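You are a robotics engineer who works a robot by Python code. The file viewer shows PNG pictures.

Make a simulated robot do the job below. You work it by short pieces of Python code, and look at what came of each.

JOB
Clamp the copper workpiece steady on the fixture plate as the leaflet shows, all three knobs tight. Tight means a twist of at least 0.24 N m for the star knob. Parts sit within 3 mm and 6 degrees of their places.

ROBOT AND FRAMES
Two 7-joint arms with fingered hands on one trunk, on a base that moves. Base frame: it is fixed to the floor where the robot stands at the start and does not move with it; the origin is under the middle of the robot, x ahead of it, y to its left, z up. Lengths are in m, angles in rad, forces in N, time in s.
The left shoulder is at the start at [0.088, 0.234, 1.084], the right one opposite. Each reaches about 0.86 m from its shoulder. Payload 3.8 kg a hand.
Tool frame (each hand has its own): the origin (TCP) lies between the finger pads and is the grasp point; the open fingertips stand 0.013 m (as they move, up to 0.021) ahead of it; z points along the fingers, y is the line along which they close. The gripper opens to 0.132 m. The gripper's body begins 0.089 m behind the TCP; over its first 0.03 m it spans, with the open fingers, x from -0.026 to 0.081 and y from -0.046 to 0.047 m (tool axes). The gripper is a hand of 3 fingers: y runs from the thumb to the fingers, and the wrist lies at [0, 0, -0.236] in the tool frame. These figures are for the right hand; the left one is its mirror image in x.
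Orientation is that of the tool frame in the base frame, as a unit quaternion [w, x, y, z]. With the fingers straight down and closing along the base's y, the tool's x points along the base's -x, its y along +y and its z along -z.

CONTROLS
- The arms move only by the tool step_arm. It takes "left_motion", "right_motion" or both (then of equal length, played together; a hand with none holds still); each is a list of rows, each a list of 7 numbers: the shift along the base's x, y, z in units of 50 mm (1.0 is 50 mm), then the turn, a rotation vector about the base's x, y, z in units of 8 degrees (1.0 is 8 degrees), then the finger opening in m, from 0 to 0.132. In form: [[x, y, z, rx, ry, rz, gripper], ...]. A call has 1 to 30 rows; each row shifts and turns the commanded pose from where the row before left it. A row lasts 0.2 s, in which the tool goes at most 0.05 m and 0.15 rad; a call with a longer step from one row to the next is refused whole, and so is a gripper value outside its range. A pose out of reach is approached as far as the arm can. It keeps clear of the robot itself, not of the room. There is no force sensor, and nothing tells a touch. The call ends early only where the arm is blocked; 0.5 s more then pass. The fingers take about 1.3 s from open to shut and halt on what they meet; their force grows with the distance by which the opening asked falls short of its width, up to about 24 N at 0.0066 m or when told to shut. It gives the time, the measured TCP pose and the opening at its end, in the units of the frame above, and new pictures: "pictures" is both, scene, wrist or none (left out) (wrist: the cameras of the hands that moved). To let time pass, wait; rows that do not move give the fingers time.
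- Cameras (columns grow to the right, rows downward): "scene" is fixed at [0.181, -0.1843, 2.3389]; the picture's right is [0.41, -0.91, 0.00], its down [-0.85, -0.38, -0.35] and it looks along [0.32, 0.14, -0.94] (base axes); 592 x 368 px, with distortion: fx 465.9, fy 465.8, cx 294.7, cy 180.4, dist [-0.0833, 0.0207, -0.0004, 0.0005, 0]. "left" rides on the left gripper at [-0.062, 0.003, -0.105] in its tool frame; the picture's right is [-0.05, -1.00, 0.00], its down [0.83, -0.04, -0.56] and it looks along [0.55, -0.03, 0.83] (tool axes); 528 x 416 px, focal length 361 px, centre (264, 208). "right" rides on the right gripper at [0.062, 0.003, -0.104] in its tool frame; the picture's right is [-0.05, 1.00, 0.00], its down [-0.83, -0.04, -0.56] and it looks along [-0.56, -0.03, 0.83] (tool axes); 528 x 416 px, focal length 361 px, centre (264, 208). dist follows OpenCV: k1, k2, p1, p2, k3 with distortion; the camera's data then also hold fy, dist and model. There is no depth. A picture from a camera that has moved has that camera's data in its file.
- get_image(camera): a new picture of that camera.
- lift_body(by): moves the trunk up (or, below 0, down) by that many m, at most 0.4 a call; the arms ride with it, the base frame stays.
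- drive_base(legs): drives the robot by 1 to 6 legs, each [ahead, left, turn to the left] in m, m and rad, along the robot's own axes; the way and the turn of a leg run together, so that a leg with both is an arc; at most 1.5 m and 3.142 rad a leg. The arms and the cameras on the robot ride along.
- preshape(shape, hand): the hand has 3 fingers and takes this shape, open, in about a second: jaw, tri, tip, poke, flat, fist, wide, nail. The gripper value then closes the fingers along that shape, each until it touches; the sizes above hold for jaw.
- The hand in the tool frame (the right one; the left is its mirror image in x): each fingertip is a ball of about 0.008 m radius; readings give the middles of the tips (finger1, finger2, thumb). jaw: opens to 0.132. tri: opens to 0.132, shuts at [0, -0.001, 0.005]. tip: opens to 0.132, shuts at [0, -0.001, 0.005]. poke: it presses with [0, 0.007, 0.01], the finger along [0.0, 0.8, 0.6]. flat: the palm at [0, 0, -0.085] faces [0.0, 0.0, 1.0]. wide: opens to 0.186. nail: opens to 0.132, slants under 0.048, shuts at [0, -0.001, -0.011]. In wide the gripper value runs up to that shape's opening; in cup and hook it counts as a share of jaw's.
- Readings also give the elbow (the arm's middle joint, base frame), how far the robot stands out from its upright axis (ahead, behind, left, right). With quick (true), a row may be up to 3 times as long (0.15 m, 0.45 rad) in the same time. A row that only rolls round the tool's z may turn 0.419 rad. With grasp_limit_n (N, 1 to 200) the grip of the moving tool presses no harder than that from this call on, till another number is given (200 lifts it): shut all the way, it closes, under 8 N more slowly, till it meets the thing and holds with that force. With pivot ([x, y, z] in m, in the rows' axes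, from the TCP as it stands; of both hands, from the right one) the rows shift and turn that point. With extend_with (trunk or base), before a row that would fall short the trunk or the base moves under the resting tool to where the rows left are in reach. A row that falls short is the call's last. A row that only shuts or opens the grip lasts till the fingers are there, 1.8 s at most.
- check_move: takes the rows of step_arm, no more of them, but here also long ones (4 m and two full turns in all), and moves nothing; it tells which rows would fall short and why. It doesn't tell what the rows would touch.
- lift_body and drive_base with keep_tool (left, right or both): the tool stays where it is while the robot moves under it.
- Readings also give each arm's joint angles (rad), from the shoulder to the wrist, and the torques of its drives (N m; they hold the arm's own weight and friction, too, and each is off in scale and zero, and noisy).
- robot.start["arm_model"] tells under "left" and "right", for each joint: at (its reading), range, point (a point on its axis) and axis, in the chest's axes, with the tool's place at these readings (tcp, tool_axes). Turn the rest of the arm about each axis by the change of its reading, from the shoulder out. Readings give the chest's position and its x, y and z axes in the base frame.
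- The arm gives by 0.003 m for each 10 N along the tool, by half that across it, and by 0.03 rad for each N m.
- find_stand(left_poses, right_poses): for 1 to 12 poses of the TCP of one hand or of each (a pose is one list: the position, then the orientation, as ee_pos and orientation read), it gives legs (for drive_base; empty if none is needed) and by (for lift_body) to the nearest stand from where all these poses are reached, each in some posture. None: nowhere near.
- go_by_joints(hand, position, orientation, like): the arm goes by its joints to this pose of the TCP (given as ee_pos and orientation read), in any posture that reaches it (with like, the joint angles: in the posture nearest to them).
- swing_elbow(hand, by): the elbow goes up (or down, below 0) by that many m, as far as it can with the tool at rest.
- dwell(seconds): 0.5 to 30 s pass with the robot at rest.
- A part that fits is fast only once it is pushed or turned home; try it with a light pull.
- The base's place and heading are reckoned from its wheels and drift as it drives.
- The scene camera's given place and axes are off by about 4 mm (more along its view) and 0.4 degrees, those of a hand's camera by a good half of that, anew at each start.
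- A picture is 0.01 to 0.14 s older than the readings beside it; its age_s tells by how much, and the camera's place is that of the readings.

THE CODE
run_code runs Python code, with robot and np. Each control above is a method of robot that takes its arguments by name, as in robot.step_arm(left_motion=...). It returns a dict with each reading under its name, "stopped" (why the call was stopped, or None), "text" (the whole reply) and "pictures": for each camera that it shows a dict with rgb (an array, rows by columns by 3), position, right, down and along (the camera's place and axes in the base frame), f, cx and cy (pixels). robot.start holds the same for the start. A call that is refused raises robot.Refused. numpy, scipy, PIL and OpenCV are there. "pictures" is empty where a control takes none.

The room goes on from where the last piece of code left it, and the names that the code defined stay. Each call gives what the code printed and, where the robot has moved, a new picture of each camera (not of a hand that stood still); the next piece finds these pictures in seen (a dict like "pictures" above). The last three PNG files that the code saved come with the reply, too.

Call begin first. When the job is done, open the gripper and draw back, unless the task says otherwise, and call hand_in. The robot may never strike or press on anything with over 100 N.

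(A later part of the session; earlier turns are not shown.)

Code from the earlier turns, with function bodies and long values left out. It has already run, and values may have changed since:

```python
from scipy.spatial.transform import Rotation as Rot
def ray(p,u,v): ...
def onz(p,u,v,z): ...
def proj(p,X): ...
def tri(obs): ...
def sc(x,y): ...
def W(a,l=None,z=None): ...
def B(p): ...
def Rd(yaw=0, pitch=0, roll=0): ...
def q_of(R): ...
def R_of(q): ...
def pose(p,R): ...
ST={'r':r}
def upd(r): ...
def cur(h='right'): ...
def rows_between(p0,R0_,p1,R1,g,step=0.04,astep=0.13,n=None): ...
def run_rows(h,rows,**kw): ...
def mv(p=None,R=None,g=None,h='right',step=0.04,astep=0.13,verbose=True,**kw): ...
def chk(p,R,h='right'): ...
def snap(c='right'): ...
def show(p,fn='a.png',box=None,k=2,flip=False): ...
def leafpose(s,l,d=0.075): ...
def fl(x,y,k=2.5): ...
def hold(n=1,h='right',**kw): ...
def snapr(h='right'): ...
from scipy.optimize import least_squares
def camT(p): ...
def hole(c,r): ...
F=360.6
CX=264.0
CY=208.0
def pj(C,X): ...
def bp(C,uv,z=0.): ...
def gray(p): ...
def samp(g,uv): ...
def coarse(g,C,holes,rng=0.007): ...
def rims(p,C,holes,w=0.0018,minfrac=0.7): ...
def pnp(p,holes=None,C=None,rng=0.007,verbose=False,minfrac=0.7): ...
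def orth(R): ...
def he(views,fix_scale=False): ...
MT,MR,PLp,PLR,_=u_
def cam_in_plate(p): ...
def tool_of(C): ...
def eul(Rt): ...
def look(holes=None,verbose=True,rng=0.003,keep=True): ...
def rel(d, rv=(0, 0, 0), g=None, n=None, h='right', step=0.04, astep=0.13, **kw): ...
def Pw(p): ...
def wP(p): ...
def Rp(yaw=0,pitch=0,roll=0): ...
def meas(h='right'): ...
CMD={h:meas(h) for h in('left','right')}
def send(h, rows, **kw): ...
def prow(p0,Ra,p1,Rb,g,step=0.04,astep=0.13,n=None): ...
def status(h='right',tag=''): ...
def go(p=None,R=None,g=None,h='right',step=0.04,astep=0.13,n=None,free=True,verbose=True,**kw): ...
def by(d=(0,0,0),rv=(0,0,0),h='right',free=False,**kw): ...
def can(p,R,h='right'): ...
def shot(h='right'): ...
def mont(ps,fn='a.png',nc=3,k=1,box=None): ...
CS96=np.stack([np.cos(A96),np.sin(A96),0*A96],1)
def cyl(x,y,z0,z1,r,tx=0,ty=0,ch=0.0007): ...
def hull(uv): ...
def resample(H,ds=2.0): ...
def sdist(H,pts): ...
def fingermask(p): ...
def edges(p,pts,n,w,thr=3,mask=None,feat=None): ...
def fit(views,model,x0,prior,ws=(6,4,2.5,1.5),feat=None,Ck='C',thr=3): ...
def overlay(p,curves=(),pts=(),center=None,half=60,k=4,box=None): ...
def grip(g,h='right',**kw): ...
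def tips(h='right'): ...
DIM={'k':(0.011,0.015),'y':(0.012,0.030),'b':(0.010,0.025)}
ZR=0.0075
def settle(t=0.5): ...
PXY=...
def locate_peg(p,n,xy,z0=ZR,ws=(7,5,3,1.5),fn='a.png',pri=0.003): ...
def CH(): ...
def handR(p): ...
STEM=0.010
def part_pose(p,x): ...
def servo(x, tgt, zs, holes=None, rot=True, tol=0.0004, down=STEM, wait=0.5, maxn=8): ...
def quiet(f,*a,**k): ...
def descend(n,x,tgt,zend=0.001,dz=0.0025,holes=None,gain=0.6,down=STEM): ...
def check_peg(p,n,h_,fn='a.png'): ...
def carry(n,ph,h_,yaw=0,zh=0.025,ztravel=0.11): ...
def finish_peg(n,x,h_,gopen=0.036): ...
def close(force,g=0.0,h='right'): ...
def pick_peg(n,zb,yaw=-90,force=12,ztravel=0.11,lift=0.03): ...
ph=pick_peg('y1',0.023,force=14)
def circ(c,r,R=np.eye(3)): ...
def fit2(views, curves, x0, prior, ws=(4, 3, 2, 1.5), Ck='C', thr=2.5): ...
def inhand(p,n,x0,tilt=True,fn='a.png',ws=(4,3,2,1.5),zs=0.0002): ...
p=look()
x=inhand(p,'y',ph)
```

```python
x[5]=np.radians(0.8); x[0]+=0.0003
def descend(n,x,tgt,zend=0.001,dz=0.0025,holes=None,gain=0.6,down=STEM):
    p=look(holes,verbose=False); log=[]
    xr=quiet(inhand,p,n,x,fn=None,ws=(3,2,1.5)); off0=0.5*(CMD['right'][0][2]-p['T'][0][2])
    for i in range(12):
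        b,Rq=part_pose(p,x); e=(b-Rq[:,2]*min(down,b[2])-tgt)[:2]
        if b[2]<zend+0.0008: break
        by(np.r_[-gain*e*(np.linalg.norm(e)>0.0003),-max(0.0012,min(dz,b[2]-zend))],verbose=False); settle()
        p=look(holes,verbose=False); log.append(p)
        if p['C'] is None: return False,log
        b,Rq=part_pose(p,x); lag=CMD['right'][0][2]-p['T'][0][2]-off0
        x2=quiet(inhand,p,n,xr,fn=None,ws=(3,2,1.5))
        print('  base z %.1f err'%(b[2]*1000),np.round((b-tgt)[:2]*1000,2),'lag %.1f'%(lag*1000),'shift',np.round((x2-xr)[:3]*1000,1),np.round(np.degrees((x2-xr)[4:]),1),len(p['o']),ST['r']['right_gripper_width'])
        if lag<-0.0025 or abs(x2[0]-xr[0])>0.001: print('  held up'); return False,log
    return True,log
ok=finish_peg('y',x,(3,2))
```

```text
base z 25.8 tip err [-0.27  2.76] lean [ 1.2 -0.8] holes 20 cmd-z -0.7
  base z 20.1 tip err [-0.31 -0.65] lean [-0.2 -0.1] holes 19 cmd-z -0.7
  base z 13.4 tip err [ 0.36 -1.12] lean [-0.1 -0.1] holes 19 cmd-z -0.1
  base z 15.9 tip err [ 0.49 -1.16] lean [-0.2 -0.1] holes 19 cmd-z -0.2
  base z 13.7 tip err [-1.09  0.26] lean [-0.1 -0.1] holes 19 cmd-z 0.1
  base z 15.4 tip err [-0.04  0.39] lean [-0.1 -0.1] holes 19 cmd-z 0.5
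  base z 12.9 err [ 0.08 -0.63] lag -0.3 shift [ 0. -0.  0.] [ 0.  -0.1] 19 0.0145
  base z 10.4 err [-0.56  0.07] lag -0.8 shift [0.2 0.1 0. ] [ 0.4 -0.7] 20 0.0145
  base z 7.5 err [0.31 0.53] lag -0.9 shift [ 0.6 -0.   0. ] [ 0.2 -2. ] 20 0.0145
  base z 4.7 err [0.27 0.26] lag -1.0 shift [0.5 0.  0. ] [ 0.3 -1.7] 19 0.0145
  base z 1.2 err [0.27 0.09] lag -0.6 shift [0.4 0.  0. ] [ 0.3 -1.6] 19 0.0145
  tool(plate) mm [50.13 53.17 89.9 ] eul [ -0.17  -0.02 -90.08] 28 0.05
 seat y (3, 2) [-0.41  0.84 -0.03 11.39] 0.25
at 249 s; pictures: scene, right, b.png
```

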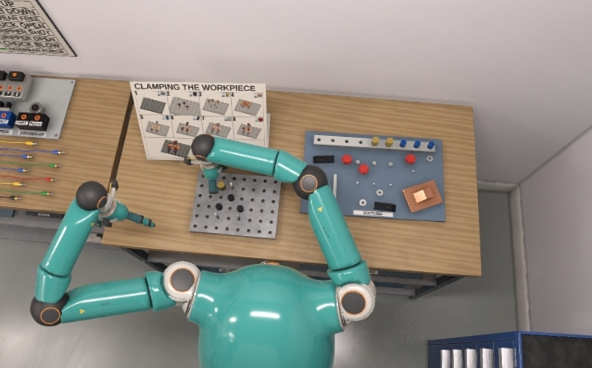

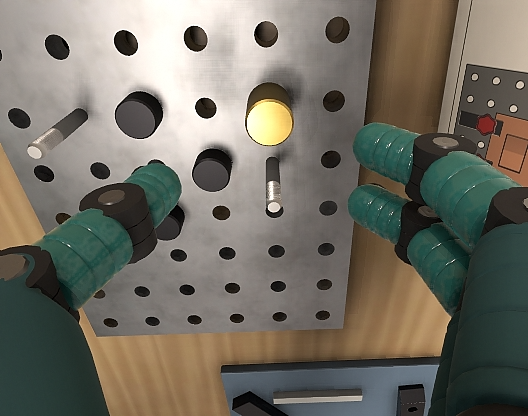

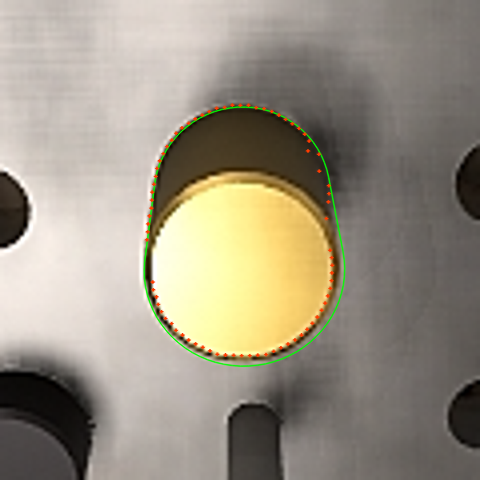

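```python
G={}
def pick_peg(n,zb,yaw=-90,force=12,ztravel=0.11,lift=0.03,back=0.03):
    Rg=Rp(yaw); r_,h_=DIM[n[0]]; yo=0.002
    go([CMD['right'][0][0],CMD['right'][0][1],max(0.11,CMD['right'][0][2])],g=0.042,verbose=False)
    t=np.r_[PXY[n],0]-Rg@[0,yo,0]
    zh=ZR+h_+0.02
    go(t+[-back,0,ztravel],Rg,verbose=False); go(t+[0,0,zh],Rg,step=0.02); settle()
    p=shot(); x,rl=locate_peg(p,n,PXY[n],fn=None)
    by(p['T'][1]@(rl-[0,yo,zb+0.004]),step=0.01,verbose=False); settle()
    p=shot(); x,rl=locate_peg(p,n,x[:2],fn=None)
    by(p['T'][1]@(rl-[0,yo,zb])*[0.7,0.7,1],verbose=False); settle()
    p0=shot(); x,rl=locate_peg(p0,n,x[:2],fn=None)
    if np.linalg.norm(rl[:2]-[0,yo])>0.002: print('off'); show(p0['ov'],k=1); return None
    zs=(2*rl[2]+CMD['right'][0][2]-ZR)/3
    G['x0']=inhand(p0,n,[-rl[0],rl[1],-zs],fn=None); G['p0']=p0
    close(force)
    p1=shot()
    by([0,0,0.012],step=0.004,verbose=False); by([0,0,lift-0.012],step=0.009,verbose=False); p2=shot()
    mont([p0,p1,p2],'c.png',nc=3,k=2,box=(160,90,400,290))
    return np.array([-rl[0]*0.5,rl[1]+0.0005,-zs])
def debias(x):
    x=x.copy(); x[4]-=G['x0'][4]; x[5]-=G['x0'][5]; print('  tilt',np.degrees(x[4:])); return x
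ph=pick_peg('y2',0.023,force=14); print(ph)
if ph is not None: x=debias(carry('y',ph,(5,2),yaw=-90))
```

```text
r at [ 255.5 -446.2   58.2] eul [  0.2   0.1 -89.9] dev [1.2 1.8 0.7] [ 0.1 -0.2  0.1] w 41.8 q7 0.457
y2 at [ 256.2 -449.3   11.6] med 0.22 102 base in tool [-2.4  1.2 50.4]
y2 at [ 256.5 -448.2   11.7] med 0.15 117 base in tool [ 1.7  2.1 26.1]
y2 at [ 255.7 -448.2   11.7] med 0.15 125 base in tool [ 0.6  2.  23.1]
  in hand [ -0.36   1.98 -23.21  10.85] tilt [-0.1  0.8] med 0.1 [61, 43]
  closed w 0.0169 [[11.8, 18.0, 5.4], [-11.2, 16.7, 4.9], [0.6, -14.6, 3.9]]
[-0.0003  0.0025 -0.0232]
 r at [ 48.1 -19.2  48.5] eul [  0.   0. -90.] dev [-1.9 -1.4  0.3] [0. 0. 0.] w 16.3 q7 1.541
  tool(plate) mm [ 48.11 -18.45  48.44] eul [  0.06   0.02 -90.01] 11 0.05
  in hand [ -0.52   2.66 -23.2   11.  ] tilt [-0.6  1. ] med 0.14 [34, 32]
  tilt [-0.5299  0.2458]
at 268 s; pictures: scene, right, c.png, a.png
```

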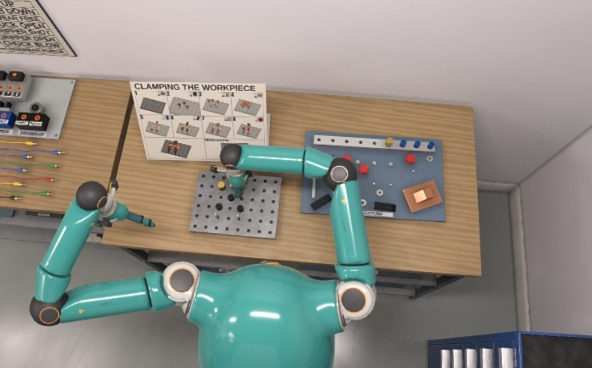

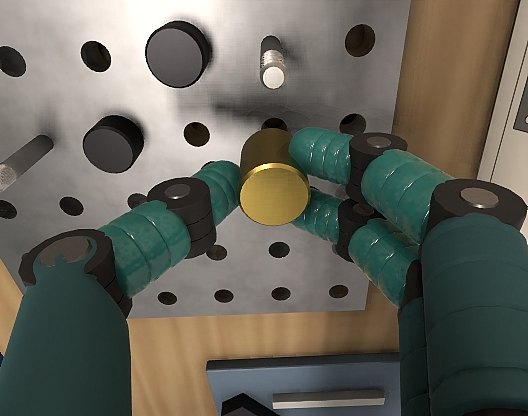

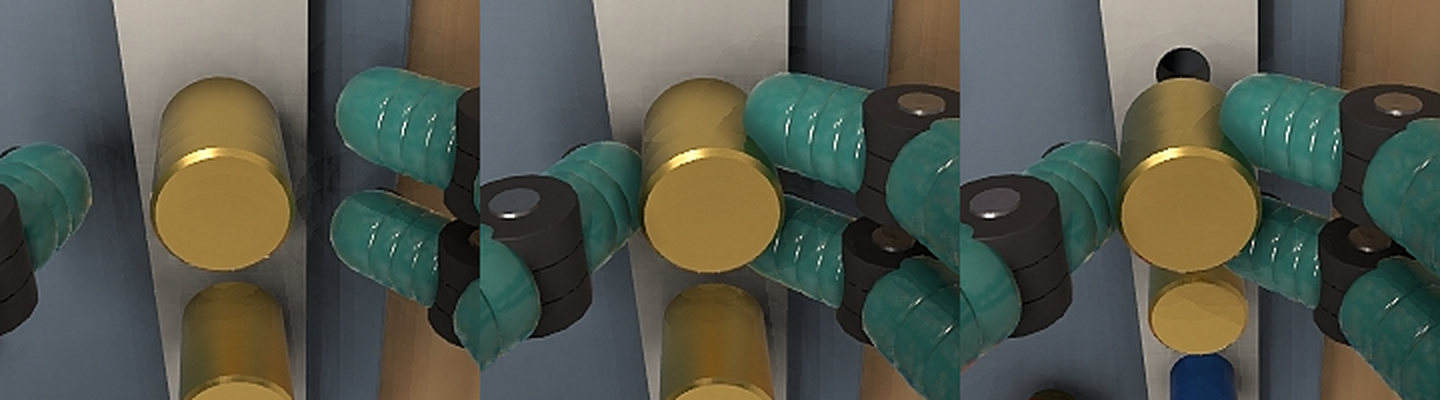

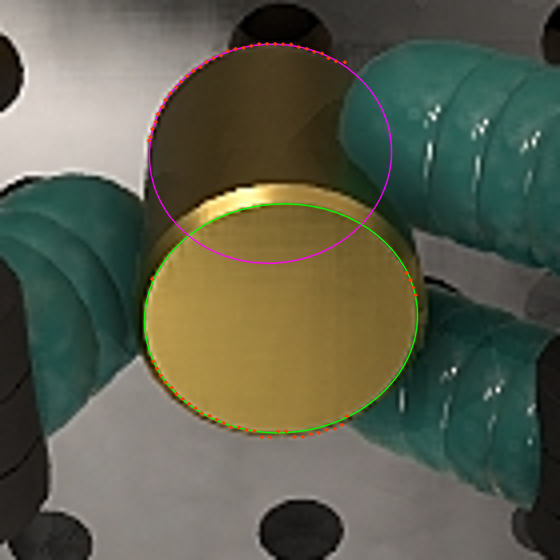

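```python
ok=finish_peg('y',x,(5,2))
if ok:
    ph=pick_peg('y3',0.023,force=14); print(ph)
    if ph is not None: x=debias(carry('y',ph,(2,3),yaw=0))
```

```text
base z 25.2 tip err [-1.78 -0.36] lean [ 0.5 -0.3] holes 10 cmd-z -0.1
  base z 19.9 tip err [ 0.37 -0.17] lean [ 0.5 -0.3] holes 10 cmd-z -0.1
  base z 14.5 tip err [-0.8   0.76] lean [ 0.5 -0.2] holes 10 cmd-z -0.6
  base z 15.3 tip err [0.73 0.24] lean [ 0.5 -0.3] holes 10 cmd-z -0.1
  base z 16.3 tip err [0.62 0.36] lean [ 0.5 -0.2] holes 10 cmd-z -0.6
  base z 14.0 tip err [-0.15 -0.79] lean [ 0.5 -0.3] holes 10 cmd-z -0.6
  base z 15.1 tip err [-0.2  -0.67] lean [ 0.5 -0.3] holes 10 cmd-z 0.1
  base z 15.7 tip err [0.71 1.46] lean [ 0.5 -0.2] holes 10 cmd-z 0.2
  base z 13.6 tip err [ 0.25 -0.11] lean [ 0.5 -0.2] holes 10 cmd-z 0.6
  base z 11.5 err [ 0.13 -0.13] lag -0.6 shift [ 0.  -0.1  0. ] [-0.4 -0.1] 11 0.0142
  base z 8.2 err [-0.16 -0.19] lag -0.3 shift [-0.1 -0.1  0. ] [-0.5  0.4] 11 0.0142
  base z 5.3 err [ 0.42 -0.08] lag -0.4 shift [-0.  -0.2  0. ] [-0.5  2. ] 11 0.0164
  base z 2.8 err [ 0.37 -0.11] lag -0.9 shift [ 0.  -0.2  0. ] [-0.6  1.8] 10 0.0163
  base z 0.9 err [ 0.35 -0.05] lag -0.7 shift [-0.1 -0.2  0. ] [-1.7  2.8] 10 0.0163
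  tool(plate) mm [ 48.41 -17.37  91.51] eul [  0.06   0.02 -90.04] 18 0.05
 seat y (5, 2) [ 0.26  0.36 -0.05 11.43] 0.24
 r at [ 254.9 -497.    56.6] eul [  0.   0. -90.] dev [-0.1 -0.9 -0.9] [-0.  0.  0.] w 41.8 q7 0.339
y3 at [ 257.6 -495.4   11.6] med 0.25 107 base in tool [ 1.3  2.1 48.6]
y3 at [ 257.2 -497.2   11.8] med 0.15 120 base in tool [-1.7  2.1 29.4]
y3 at [ 257.  -496.7   11.8] med 0.14 127 base in tool [ 1.1  1.8 22.2]
  in hand [ -1.06   1.83 -22.08  10.87] tilt [-0.   0.8] med 0.09 [62, 43]
  closed w 0.0135 [[12.0, 17.0, 6.2], [-12.2, 14.6, 5.1], [0.0, -15.4, 4.0]]
[-0.0006  0.0023 -0.0221]
 r at [18.9 85.  47.9] eul [ 0.1 -0.2 -0.1] dev [ 0.8 -0.1  0.9] [ 0.1 -0.2 -0.1] w 12.6 q7 -0.047
  tool(plate) mm [20.42 83.63 48.06] eul [ 0.22 -0.19 -0.22] 7 0.04
  in hand [ -0.93   3.47 -22.08  10.91] tilt [-0.2  0.2] med 0.11 [38, 32]
  tilt [-0.1688 -0.585 ]
at 305 s; pictures: scene, right, b.png, c.png, a.png
```

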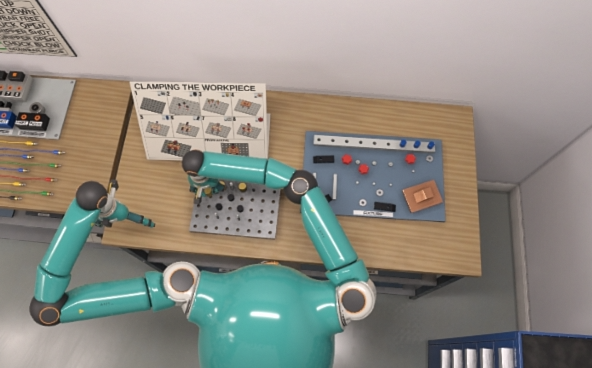

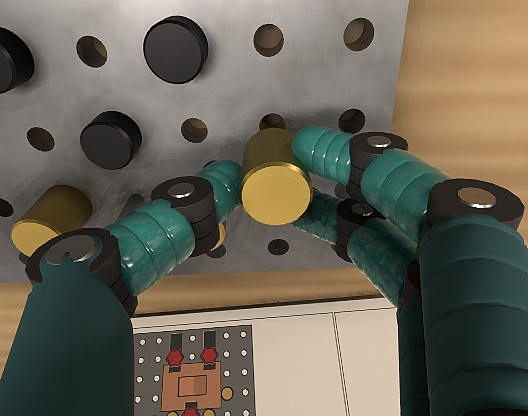

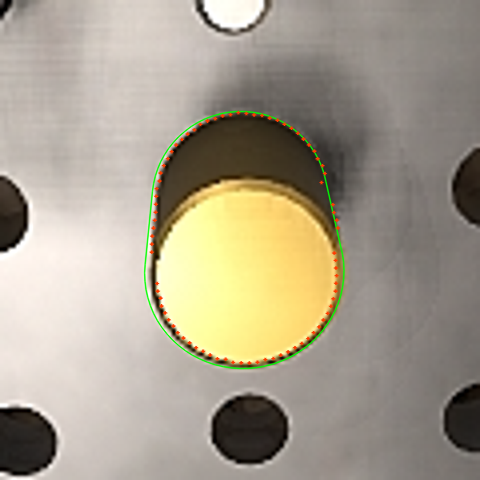

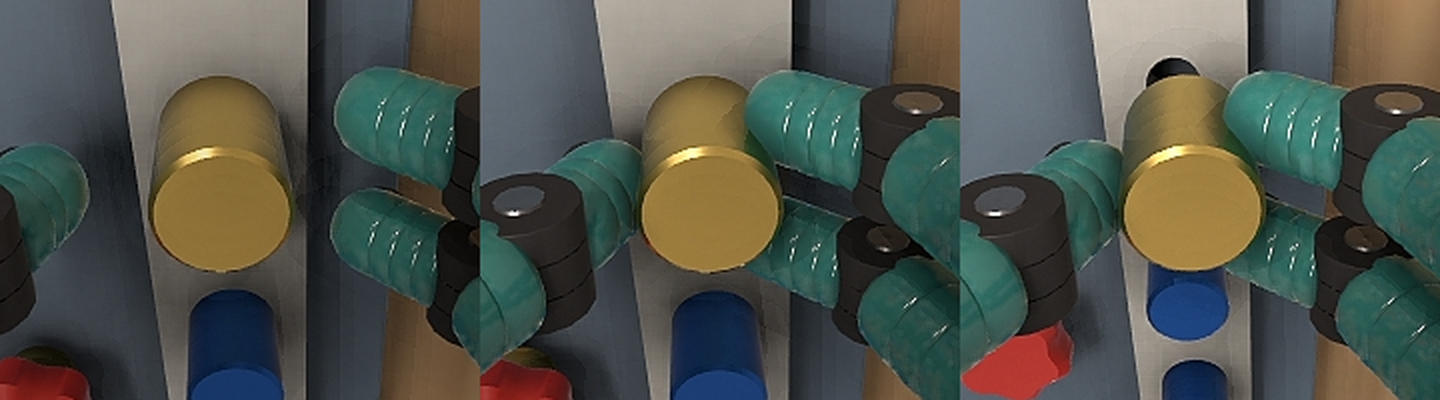

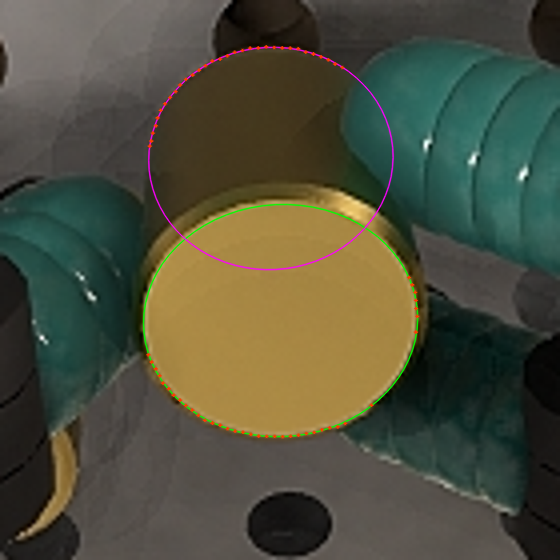

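```python
ok=finish_peg('y',x,(2,3))
if ok:
    go([-0.03,0.03,0.12],Rp(0,-8),g=0.132); settle(1.2); p=look(); show(p,'c.png',k=2,flip=True)
    WV=[]
    go([0.05,-0.45,0.13],Rp(0))
    for t,o in [([0.03,-0.62,0.11],(0,0,0)),([0.07,-0.58,0.11],(-70,0,0)),([0.10,-0.62,0.13],(0,-25,0)),([0.10,-0.62,0.11],(-150,0,0))]:
        if can(t,Rp(*o)):
            go(t,Rp(*o)); settle(); WV.append(shot())
    mont(WV,nc=2,k=1.4)
```

```text
base z 26.0 tip err [ 2.22 -0.31] lean [-0.8 -0.1] holes 7 cmd-z -0.8
  base z 20.7 tip err [0.19 0.59] lean [-0.7 -0.1] holes 6 cmd-z -1.5
  base z 13.4 tip err [-0.58  0.53] lean [-0.7 -0. ] holes 6 cmd-z -0.9
  base z 15.1 tip err [0.41 0.68] lean [-0.8 -0. ] holes 6 cmd-z -0.1
  base z 16.2 tip err [-0.26  0.12] lean [-0.7 -0. ] holes 6 cmd-z -0.5
  base z 12.7 err [0.62 0.27] lag 0.2 shift [ 0. -0.  0.] [-0.1  0. ] 6 0.0126
  base z 9.3 err [-0.22  0.17] lag 0.6 shift [ 0.2 -0.1 -0. ] [-0.3 -0.6] 6 0.0126
  base z 6.2 err [0.33 0.32] lag 0.8 shift [-0.1 -0.1  0. ] [-0.2  0.3] 6 0.0126
  base z 3.1 err [0.41 0.66] lag 0.9 shift [-0.1 -0.2  0. ] [-0.4  0.4] 6 0.0126
  base z 1.0 err [0.42 0.53] lag 0.8 shift [-0.  -0.1  0. ] [-0.3  0.2] 6 0.0125
  tool(plate) mm [16.17 81.67 89.08] eul [ 0.23 -0.14 -0.22] 15 0.04
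 seat y (2, 3) [-0.75  0.25 -0.06 11.51] 0.23
 r at [-27.3  28.8 118.6] eul [0.2 7.6 0.1] dev [ 2.7 -1.2 -1.4] [ 0.2 -0.4  0.1] w 131.9 q7 0.065
  tool(plate) mm [-26.33  27.94 118.95] eul [0.11 7.94 0.27] 28 0.07
 r at [  51.1 -449.1  126.7] eul [-0.3  0.3  0.3] dev [ 1.1  0.9 -3.3] [-0.3  0.3  0.3] w 131.8 q7 -0.663
every row is in reach
 r at [  28.6 -617.8  110.2] eul [-0.  -0.1  0.3] dev [-1.4  2.2  0.2] [-0.  -0.1  0.3] w 131.8 q7 -1.236
every row is in reach
 r at [  71.9 -577.5  110.5] eul [  0.1  -0.2 -69.9] dev [1.9 2.5 0.5] [-0.2 -0.2  0.1] w 131.8 q7 0.108
every row is in reach
 r at [ 101.8 -620.   129. ] eul [ 0.1 25.2 -0.2] dev [ 1.8 -0.  -1. ] [ 0.1  0.2 -0.2] w 131.8 q7 -1.508
every row is in reach
 r at [ 101.  -621.3  111.5] eul [  -0.2   -0.1 -149.9] dev [ 1.  -1.3  1.5] [0.1 0.1 0.1] w 131.8 q7 1.307
at 337 s; pictures: scene, right, b.png, c.png, a.png
```

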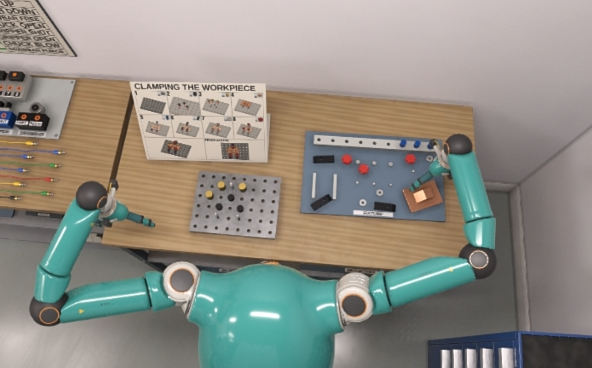

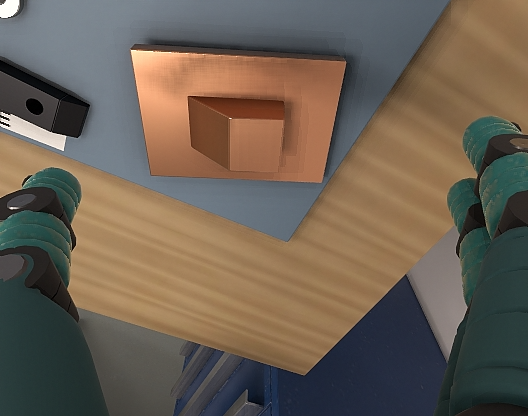

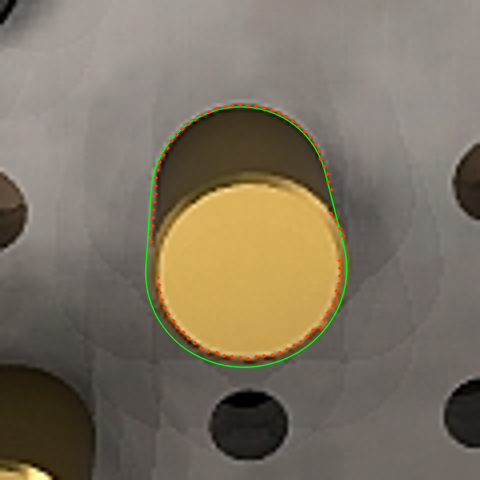

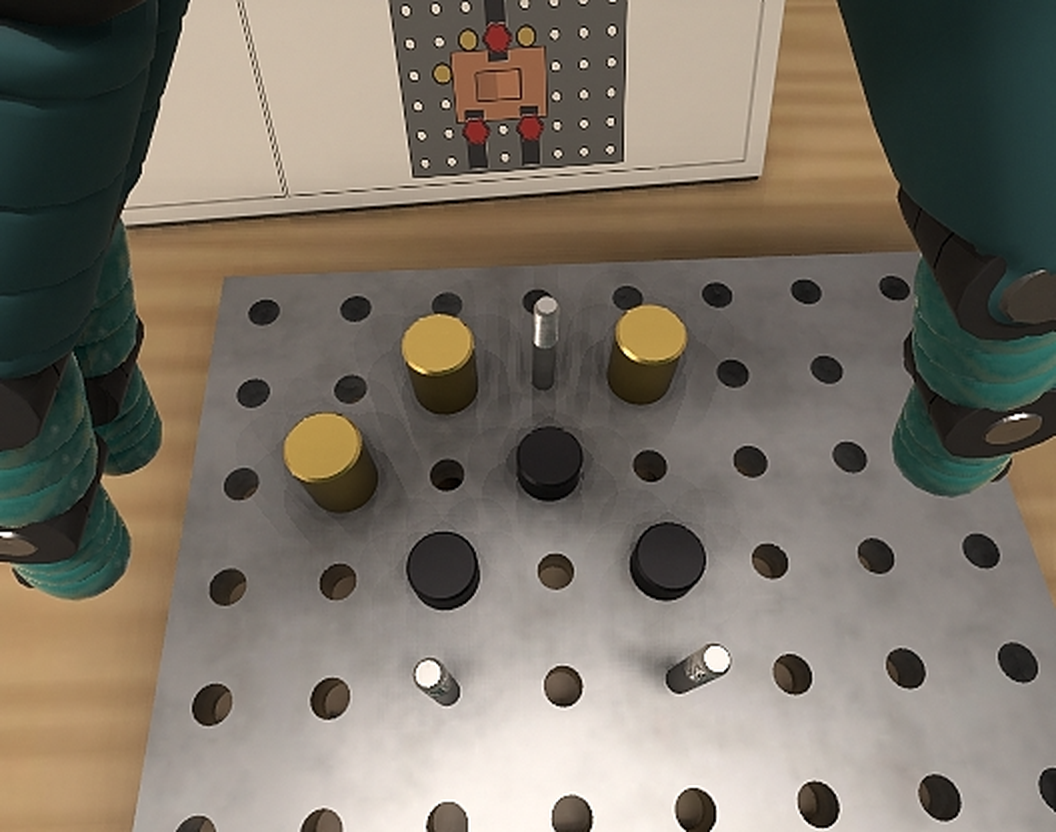

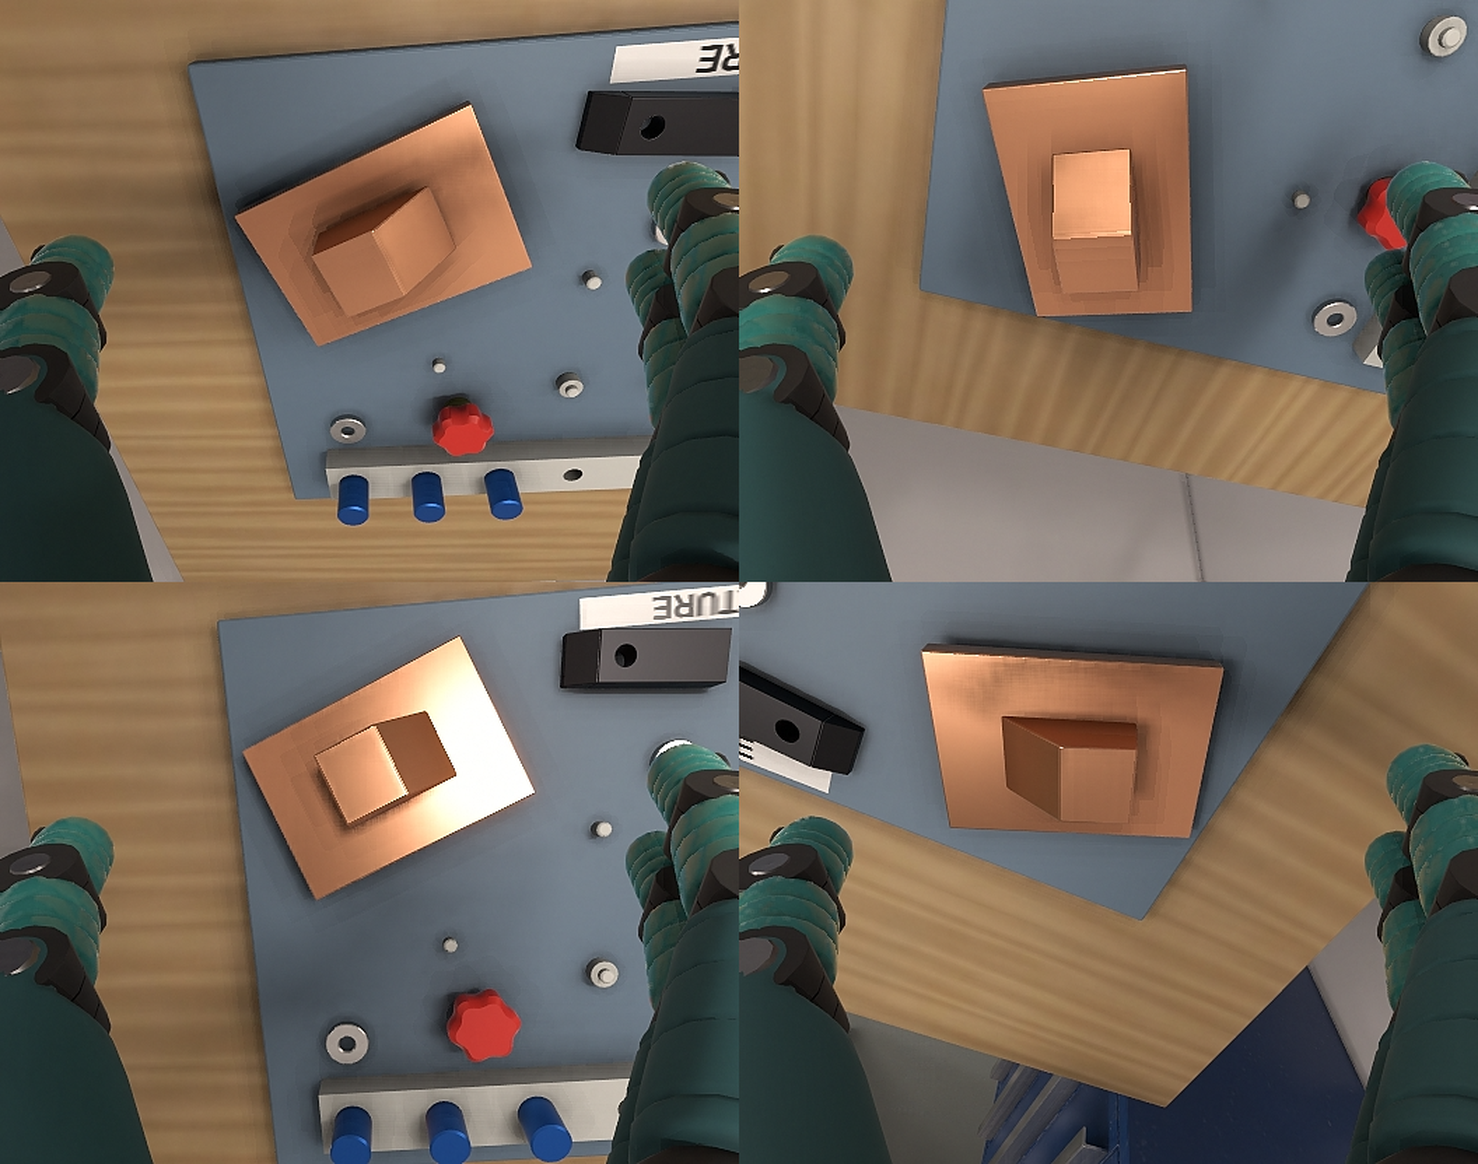

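```python
def trip(obs):
    A=np.zeros((3,3));b=np.zeros(3);L=[]
    for p,uv in obs:
        o=p['C'][0]; d=bp(p['C'],uv)-o; d/=np.linalg.norm(d); M=np.eye(3)-np.outer(d,d);A+=M;b+=M@o;L.append((M,o))
    X=np.linalg.solve(A,b); return X,np.array([np.linalg.norm(M@(X-o)) for M,o in L])
def mu(x,y,k=1.4): return (((x+0.5)/k-0.5)%528,((y+0.5)/k-0.5)%416)
O=dict(A=[(471,106),(985,89),(459,636),(949,827)],B=[(236,216),(1036,316),(244,752),(1190,838)],C=[(319,346),(1192,312),(315,899),(1222,667)],D=[(531,267),(1186,70),(535,791),(923,652)],
 sA=[(428,187),(1053,155),(427,712),(1006,789)],sD=[(455,249),(1129,150),(456,774),(1003,716)],rA=[(373,231),(1054,238),(377,725),(1060,820)],rD=[(403,295),(1131,234),(409,793),(1060,747)],eA=[(314,256),(1062,292),(316,756),(1132,822)],eD=[(350,316),(1138,291),(349,823),(1137,750)])
WP={}
for k_,v in O.items():
    X,e=trip([(WV[i],mu(*v[i])) for i in range(4)]); WP[k_]=X; print(k_,np.round(X*1000,1),np.round(e*1000,1))
wc=np.mean([WP[k_] for k_ in 'ABCD'],0); ey=WP['A']+WP['D']-WP['B']-WP['C']; ex=WP['C']+WP['D']-WP['A']-WP['B']
print(wc,np.linalg.norm(ex)/2,np.linalg.norm(ey)/2,np.degrees(np.arctan2(ex[1],ex[0])),np.degrees(np.arctan2(ey[1],ey[0]))-90)
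wyaw=np.degrees(np.arctan2(ey[1],ey[0]))-90
Rz=lambda a:Rot.from_euler('z',a,degrees=True).as_matrix()
for k_ in WP: print(k_,np.round(Rz(wyaw).T@(WP[k_]-wc)*1000,1))
```

```text
A [  19.9 -577.1    6.1] [0.7 1.2 0.5 1.2]
B [  64.7 -682.4    3. ] [1.2 0.3 1.1 1.9]
C [ 138.1 -651.    10.7] [1.2 0.8 0.5 0.6]
D [  92.  -546.2   13.8] [0.7 1.  0.3 1.5]
sA [  52.3 -593.9    9.3] [0.6 0.8 0.9 1.6]
sD [  82.  -581.6   11.3] [0.7 0.4 0.2 1.1]
rA [  60.6 -618.1   33. ] [0.9 0.8 1.3 1.4]
rD [  89.7 -606.    36.2] [0.5 0.6 1.1 0.8]
eA [  71.6 -644.6   30.9] [1.4 0.4 1.1 2.4]
eD [ 101.2 -631.4   35.2] [1.5 1.  0.7 1.6]
[ 0.0787 -0.6142  0.0084] 0.07949703790863989 0.11449784487293155 23.166407886287974 23.38797376760158
A [-39.2  57.4  -2.3]
B [-39.9 -57.1  -5.4]
C [ 39.9 -57.4   2.3]
D [39.2 57.1  5.4]
sA [-16.2  29.1   0.9]
sD [16.  28.5  2.9]
rA [-18.2   3.5  24.6]
rD [13.4  3.1 27.8]
eA [-18.6 -25.1  22.5]
eD [ 13.8 -24.7  26.8]
at 337 s; pictures: none, as the robot has not moved
```

```python
def rect(hx,y0,y1,z): return np.array([[-hx,y0,z],[hx,y0,z],[hx,y1,z],[-hx,y1,z]])
WD=[0.040,0.0575,0.016,-0.027,0.001,0.025]
def wcurves(x,d=None):
    d=WD if d is None else d
    R=Rot.from_rotvec(x[3:6]).as_matrix(); t=np.array(x[:3])
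    return [(rect(d[0],-d[1],d[1],0)@R.T+t,None),(rect(d[2],d[3],d[4],d[5])@R.T+t,None)]
ez=np.cross(ex,ey); Rw=orth(np.stack([ex/np.linalg.norm(ex),ey/np.linalg.norm(ey),ez/np.linalg.norm(ez)],1))
x0=np.r_[wc,Rot.from_matrix(Rw).as_rotvec(),WD]
x,E,m=fit2(WV,lambda x:wcurves(x,x[6:]),x0,[0.002]*3+[0.02]*3+[0.001]*6,ws=(3,2,1.5))
print(np.round(x[:3]*1000,1),Rot.from_rotvec(x[3:6]).as_euler('xyz',degrees=True),np.round(x[6:]*1000,1),m)
XW=x[:6].copy(); WD=list(x[6:])
ims=[overlay(p,[hull(pj(p['C'],X)) for X,_ in wcurves(XW)],[],pj(p['C'],XW[:3]),half=130,k=2) for p in WV]
mont(ims,nc=2)
def toolpt(uv,xt):
    d=MR@np.array([(uv[0]-CX)/F,(uv[1]-CY)/F,1]); return (MT+d*(xt-MT[0])/d[0])*1000
print('thumb hub',toolpt((240/1.4,272/1.4),0.010),toolpt((95/1.4,352/1.4),0.011))
print('f1 hub',toolpt((520/1.4,200/1.4),0.022),toolpt((668/1.4,277/1.4),0.023))
```

```text
[  78.8 -614.2    7.2] [ 0.9416 -6.2555 23.1429] [ 40.1  57.5  16.4 -24.4   2.8  27. ] 0.3222013492146303
thumb hub [ 10.     -25.8902 -18.3876] [ 11.     -44.0618 -43.0141]
f1 hub [ 22.      29.3394 -16.9333] [ 23.      42.0177 -46.7884]
at 337 s; pictures: a.png
```

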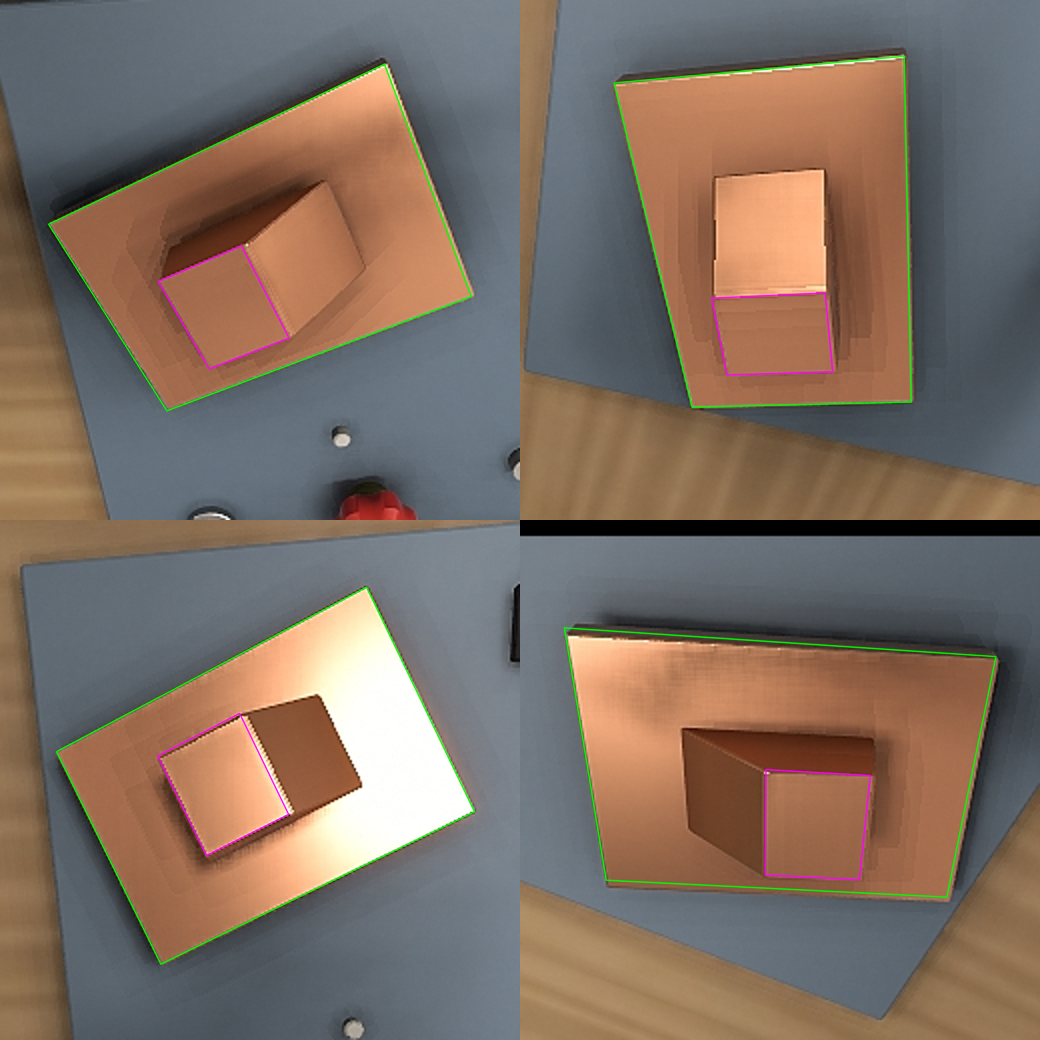

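```python
XW=np.r_[0.0787,-0.6142,0.0080,Rot.from_euler('xyz',[1.3,-5.9,23.2],degrees=True).as_rotvec()]; WD=[0.040,0.0575,0.0162,-0.0248,0.003,0.0257]
Rw=Rot.from_rotvec(XW[3:]).as_matrix(); Rg=Rw@Rp(-90)
tg=XW[:3]+Rw@[0,-0.002,0.016]
go(tg+Rw@[0,0,0.08],Rg,g=0.056); go(tg+Rw@[0,0,0.028],step=0.02); settle(1.0)
def fitw(p,x0,prior,Ck='C',fn='a.png',ws=(4,3,2,1.5)):
    x,E,m=fit2([p],wcurves,x0,prior,ws=ws,Ck=Ck)
    p['ov']=overlay(p,[hull(pj(p[Ck],X)) for X,_ in wcurves(x)],E[0],box=(0,0,528,416),k=2)
    if fn: show(p['ov'],fn,k=1)
    print('  wp',np.round(x[:3]*1000,1),np.round(Rot.from_rotvec(x[3:6]).as_euler('xyz',degrees=True),1),round(m,2)); return x
p=shot(); x=fitw(p,XW,[0.002,0.002,0.001,0.01,0.01,0.02])
```

```text
r at [  71.1 -620.   104.6] eul [  6.2   1.4 -66.7] dev [-0.2  2.   1.2] [ 0.2 -0.2 -0.1] w 55.5 q7 -0.119
 r at [  78.9 -618.1   51.2] eul [  6.1   1.3 -67. ] dev [ 3.1  0.7 -0.5] [ 0.1 -0.1 -0.3] w 55.5 q7 -0.115
  wp [  79.4 -614.7    6.9] [ 1.4 -4.8 23. ] 0.26
at 342 s; pictures: scene, right, a.png
```

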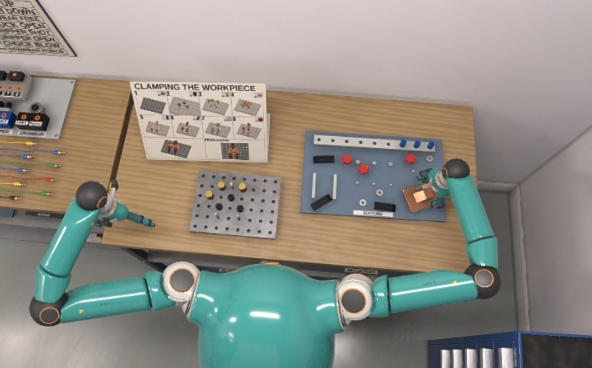

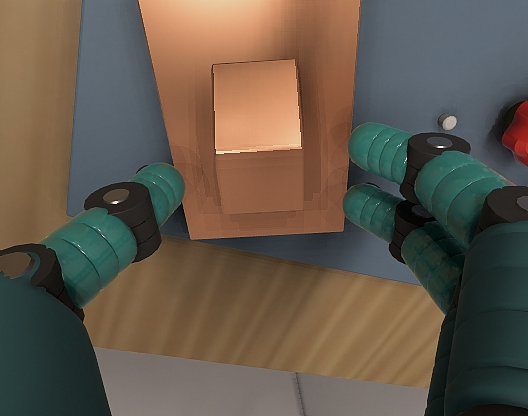

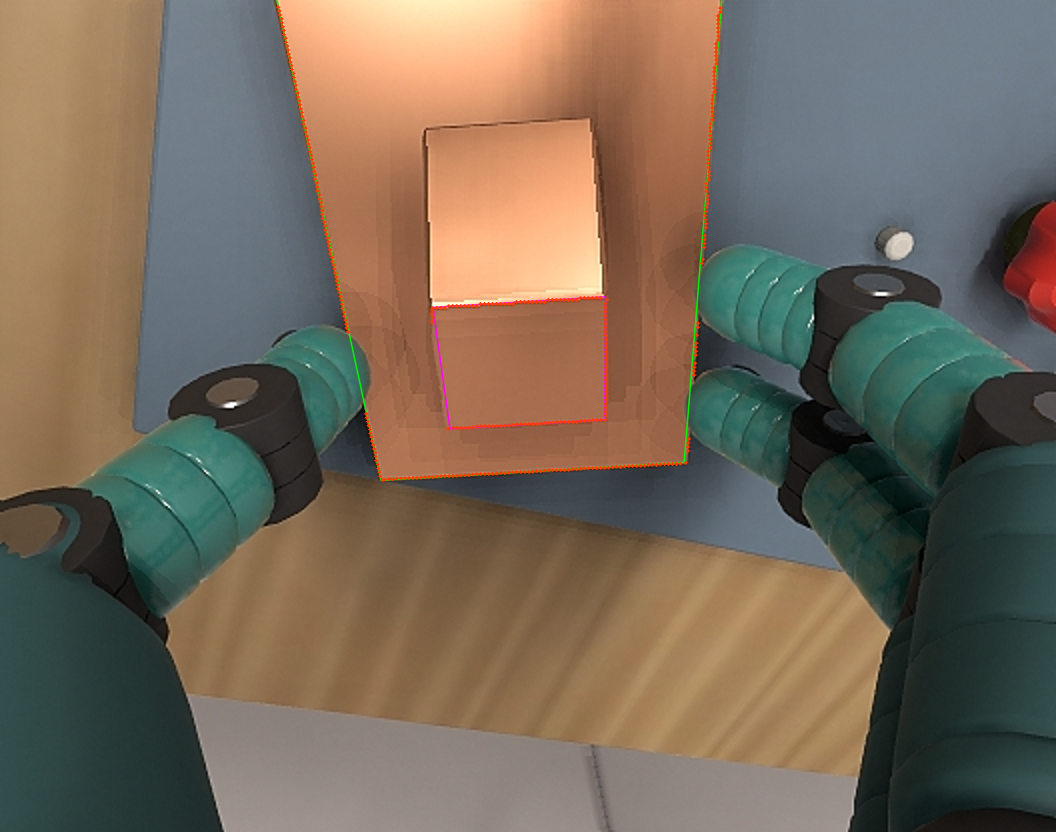

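```python
XW[:3]=[0.0792,-0.6145,0.0075]; XW[3:]=Rot.from_euler('xyz',[1.3,-5.3,23.1],degrees=True).as_rotvec()
Rw=Rot.from_rotvec(XW[3:]).as_matrix(); Rg=Rw@Rp(-90)
tg=XW[:3]+Rw@[0.0005,-0.002,0.016]
go(tg+Rw@[0,0,0.005],Rg,g=0.046,step=0.01); settle()
p=shot(); x=fitw(p,XW,[0.002,0.002,0.001,0.01,0.01,0.02],fn=None)
Rw=Rot.from_rotvec(x[3:]).as_matrix(); d=x[:3]+Rw@[0.0005,-0.002,0.016]-p['T'][0]; print(d)
by(d); settle(); p0=shot()
close(200); p1=shot()
by(Rw@[0,0,0.012],step=0.004); settle(); p2=shot()
by([0,0,0.012],step=0.004); settle(1); p3=shot(); print(tips(),ST['r']['right_joint torques'])
mont([p0,p1,p2,p3],nc=2,k=1.4)
```

```text
r at [  79.9 -615.4   29.2] eul [  5.2   1.2 -66.7] dev [1.1 2.  0.8] [-0.1  0.   0. ] w 45.9 q7 -0.11
  wp [  78.9 -613.9    7.3] [ 0.8 -5.7 23.2] 0.34
[-0.0019 -0.0015 -0.0059]
 r at [  78.2 -616.5   24.1] eul [  5.2   1.2 -66.7] dev [1.1 2.  1.5] [-0.1  0.   0. ] w 47.0 q7 -0.113
  closed w 0.0312 [[11.4, 22.0, 5.1], [-13.7, 21.7, 5.1], [0.0, -22.5, 2.4]]
 r at [  78.  -618.6   35.6] eul [  5.3   1.3 -66.7] dev [1.9 0.4 1. ] [0.1 0.  0. ] w 31.1 q7 -0.117
 r at [  76.3 -619.4   47.5] eul [  5.3   1.3 -66.7] dev [ 0.2 -0.3  0.9] [0.1 0.  0. ] w 31.1 q7 -0.117
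[[11.4, 22.0, 5.1], [-13.7, 21.7, 5.1], [0.0, -22.5, 2.4]] [10.2, -3.37, 12.55, -1.15, 0.23, 0.2, -0.01]
at 351 s; pictures: scene, right, a.png
```

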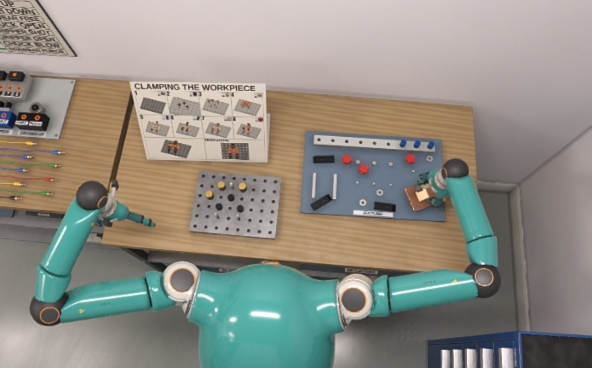

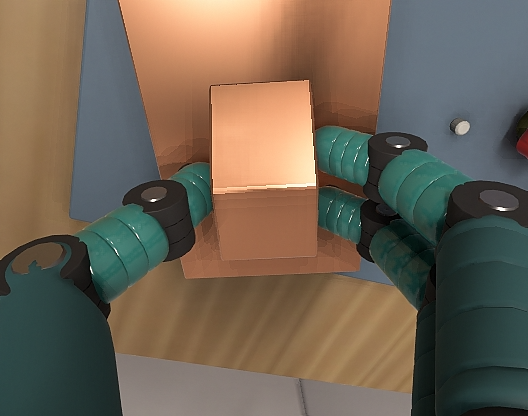

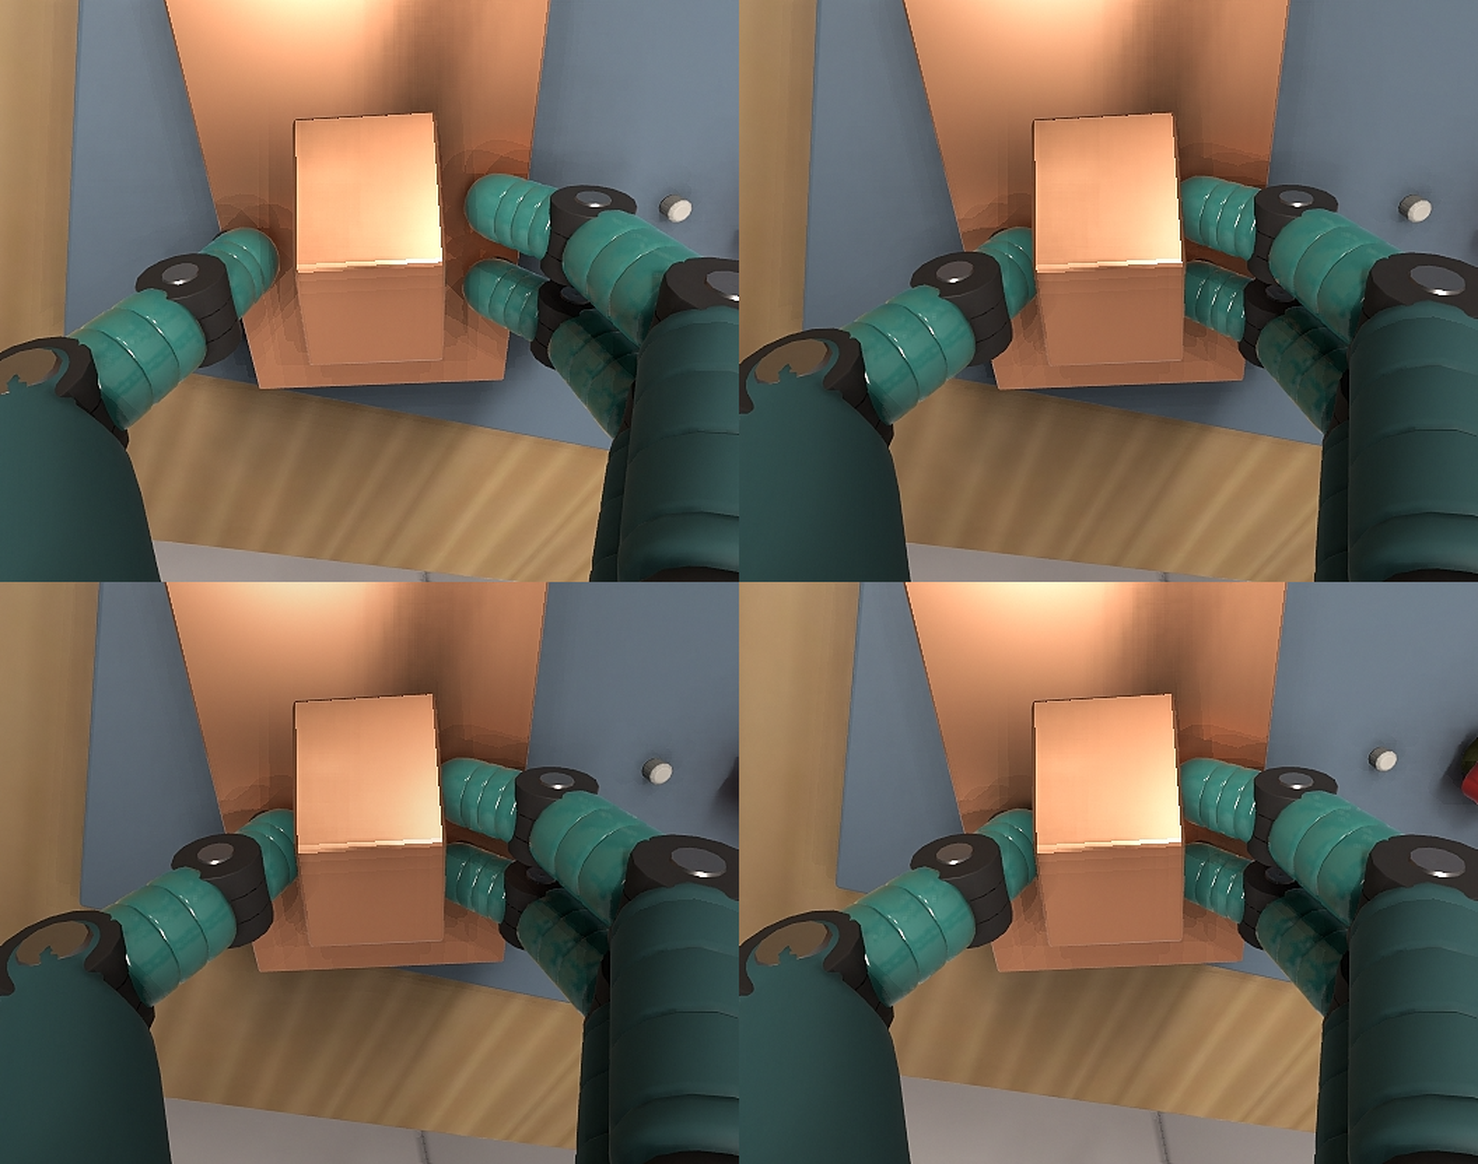

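```python
c=CMD['right'][0]
go([c[0],c[1],0.115],step=0.015); go([0.03,-0.5,0.115],Rp(-90),step=0.02,astep=0.06)
WT=np.array([0.0005,0.018,0.025])
go([WT[0]-0.002,WT[1]-0.004,0.115],step=0.025); go([WT[0]-0.002,WT[1]-0.004,0.085],step=0.01); settle()
p=look(); p['H']=CH()
xh=fitw(p,np.r_[0.002,-0.0005,-0.0165,0,0,np.pi/2],[0.002,0.002,0.0007,0.02,0.02,0.02],Ck='H')
def wpose(p,xh):
    Rh=handR(p); t=p['T'][0]+Rh@xh[:3]; R=Rh@Rot.from_rotvec(xh[3:6]).as_matrix()
    print('  wp-target',np.round((t-WT)*1000,2),np.round(Rot.from_matrix(R).as_euler('xyz',degrees=True),2),'holes',len(p['o']),'lag %.1f'%((CMD['right'][0][2]-p['T'][0][2])*1000)); return t,R
wpose(p,xh)
```

```text
r at [  77.2 -618.8  118.3] eul [  5.1   1.4 -66.8] dev [1.1 0.3 3.3] [ 0.1  0.2 -0.1] w 31.1 q7 -0.115
 r at [  31.3 -499.9  118.1] eul [ -0.3   0.1 -89.8] dev [1.3 0.1 3.1] [0.1 0.3 0.2] w 31.0 q7 0.728
 r at [ -3.3  15.8 115. ] eul [  0.1  -0.1 -89.7] dev [-1.8  1.8  0. ] [-0.1 -0.1  0.2] w 30.9 q7 1.532
 r at [-3.6 16.  85.9] eul [  0.1   0.1 -89.7] dev [-2.1  2.   0.9] [ 0.1 -0.1  0.2] w 30.1 q7 1.555
  tool(plate) mm [-2.48 16.34 85.26] eul [  0.02   0.06 -89.81] 10 0.06
  wp [  1.9   0.2 -16. ] [-2.3  0.1 90.2] 0.32
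  wp-target [-2.79 -3.52 44.3 ] [-2.22  0.06  0.39] holes 10 lag -0.1
at 361 s; pictures: scene, right, a.png
```

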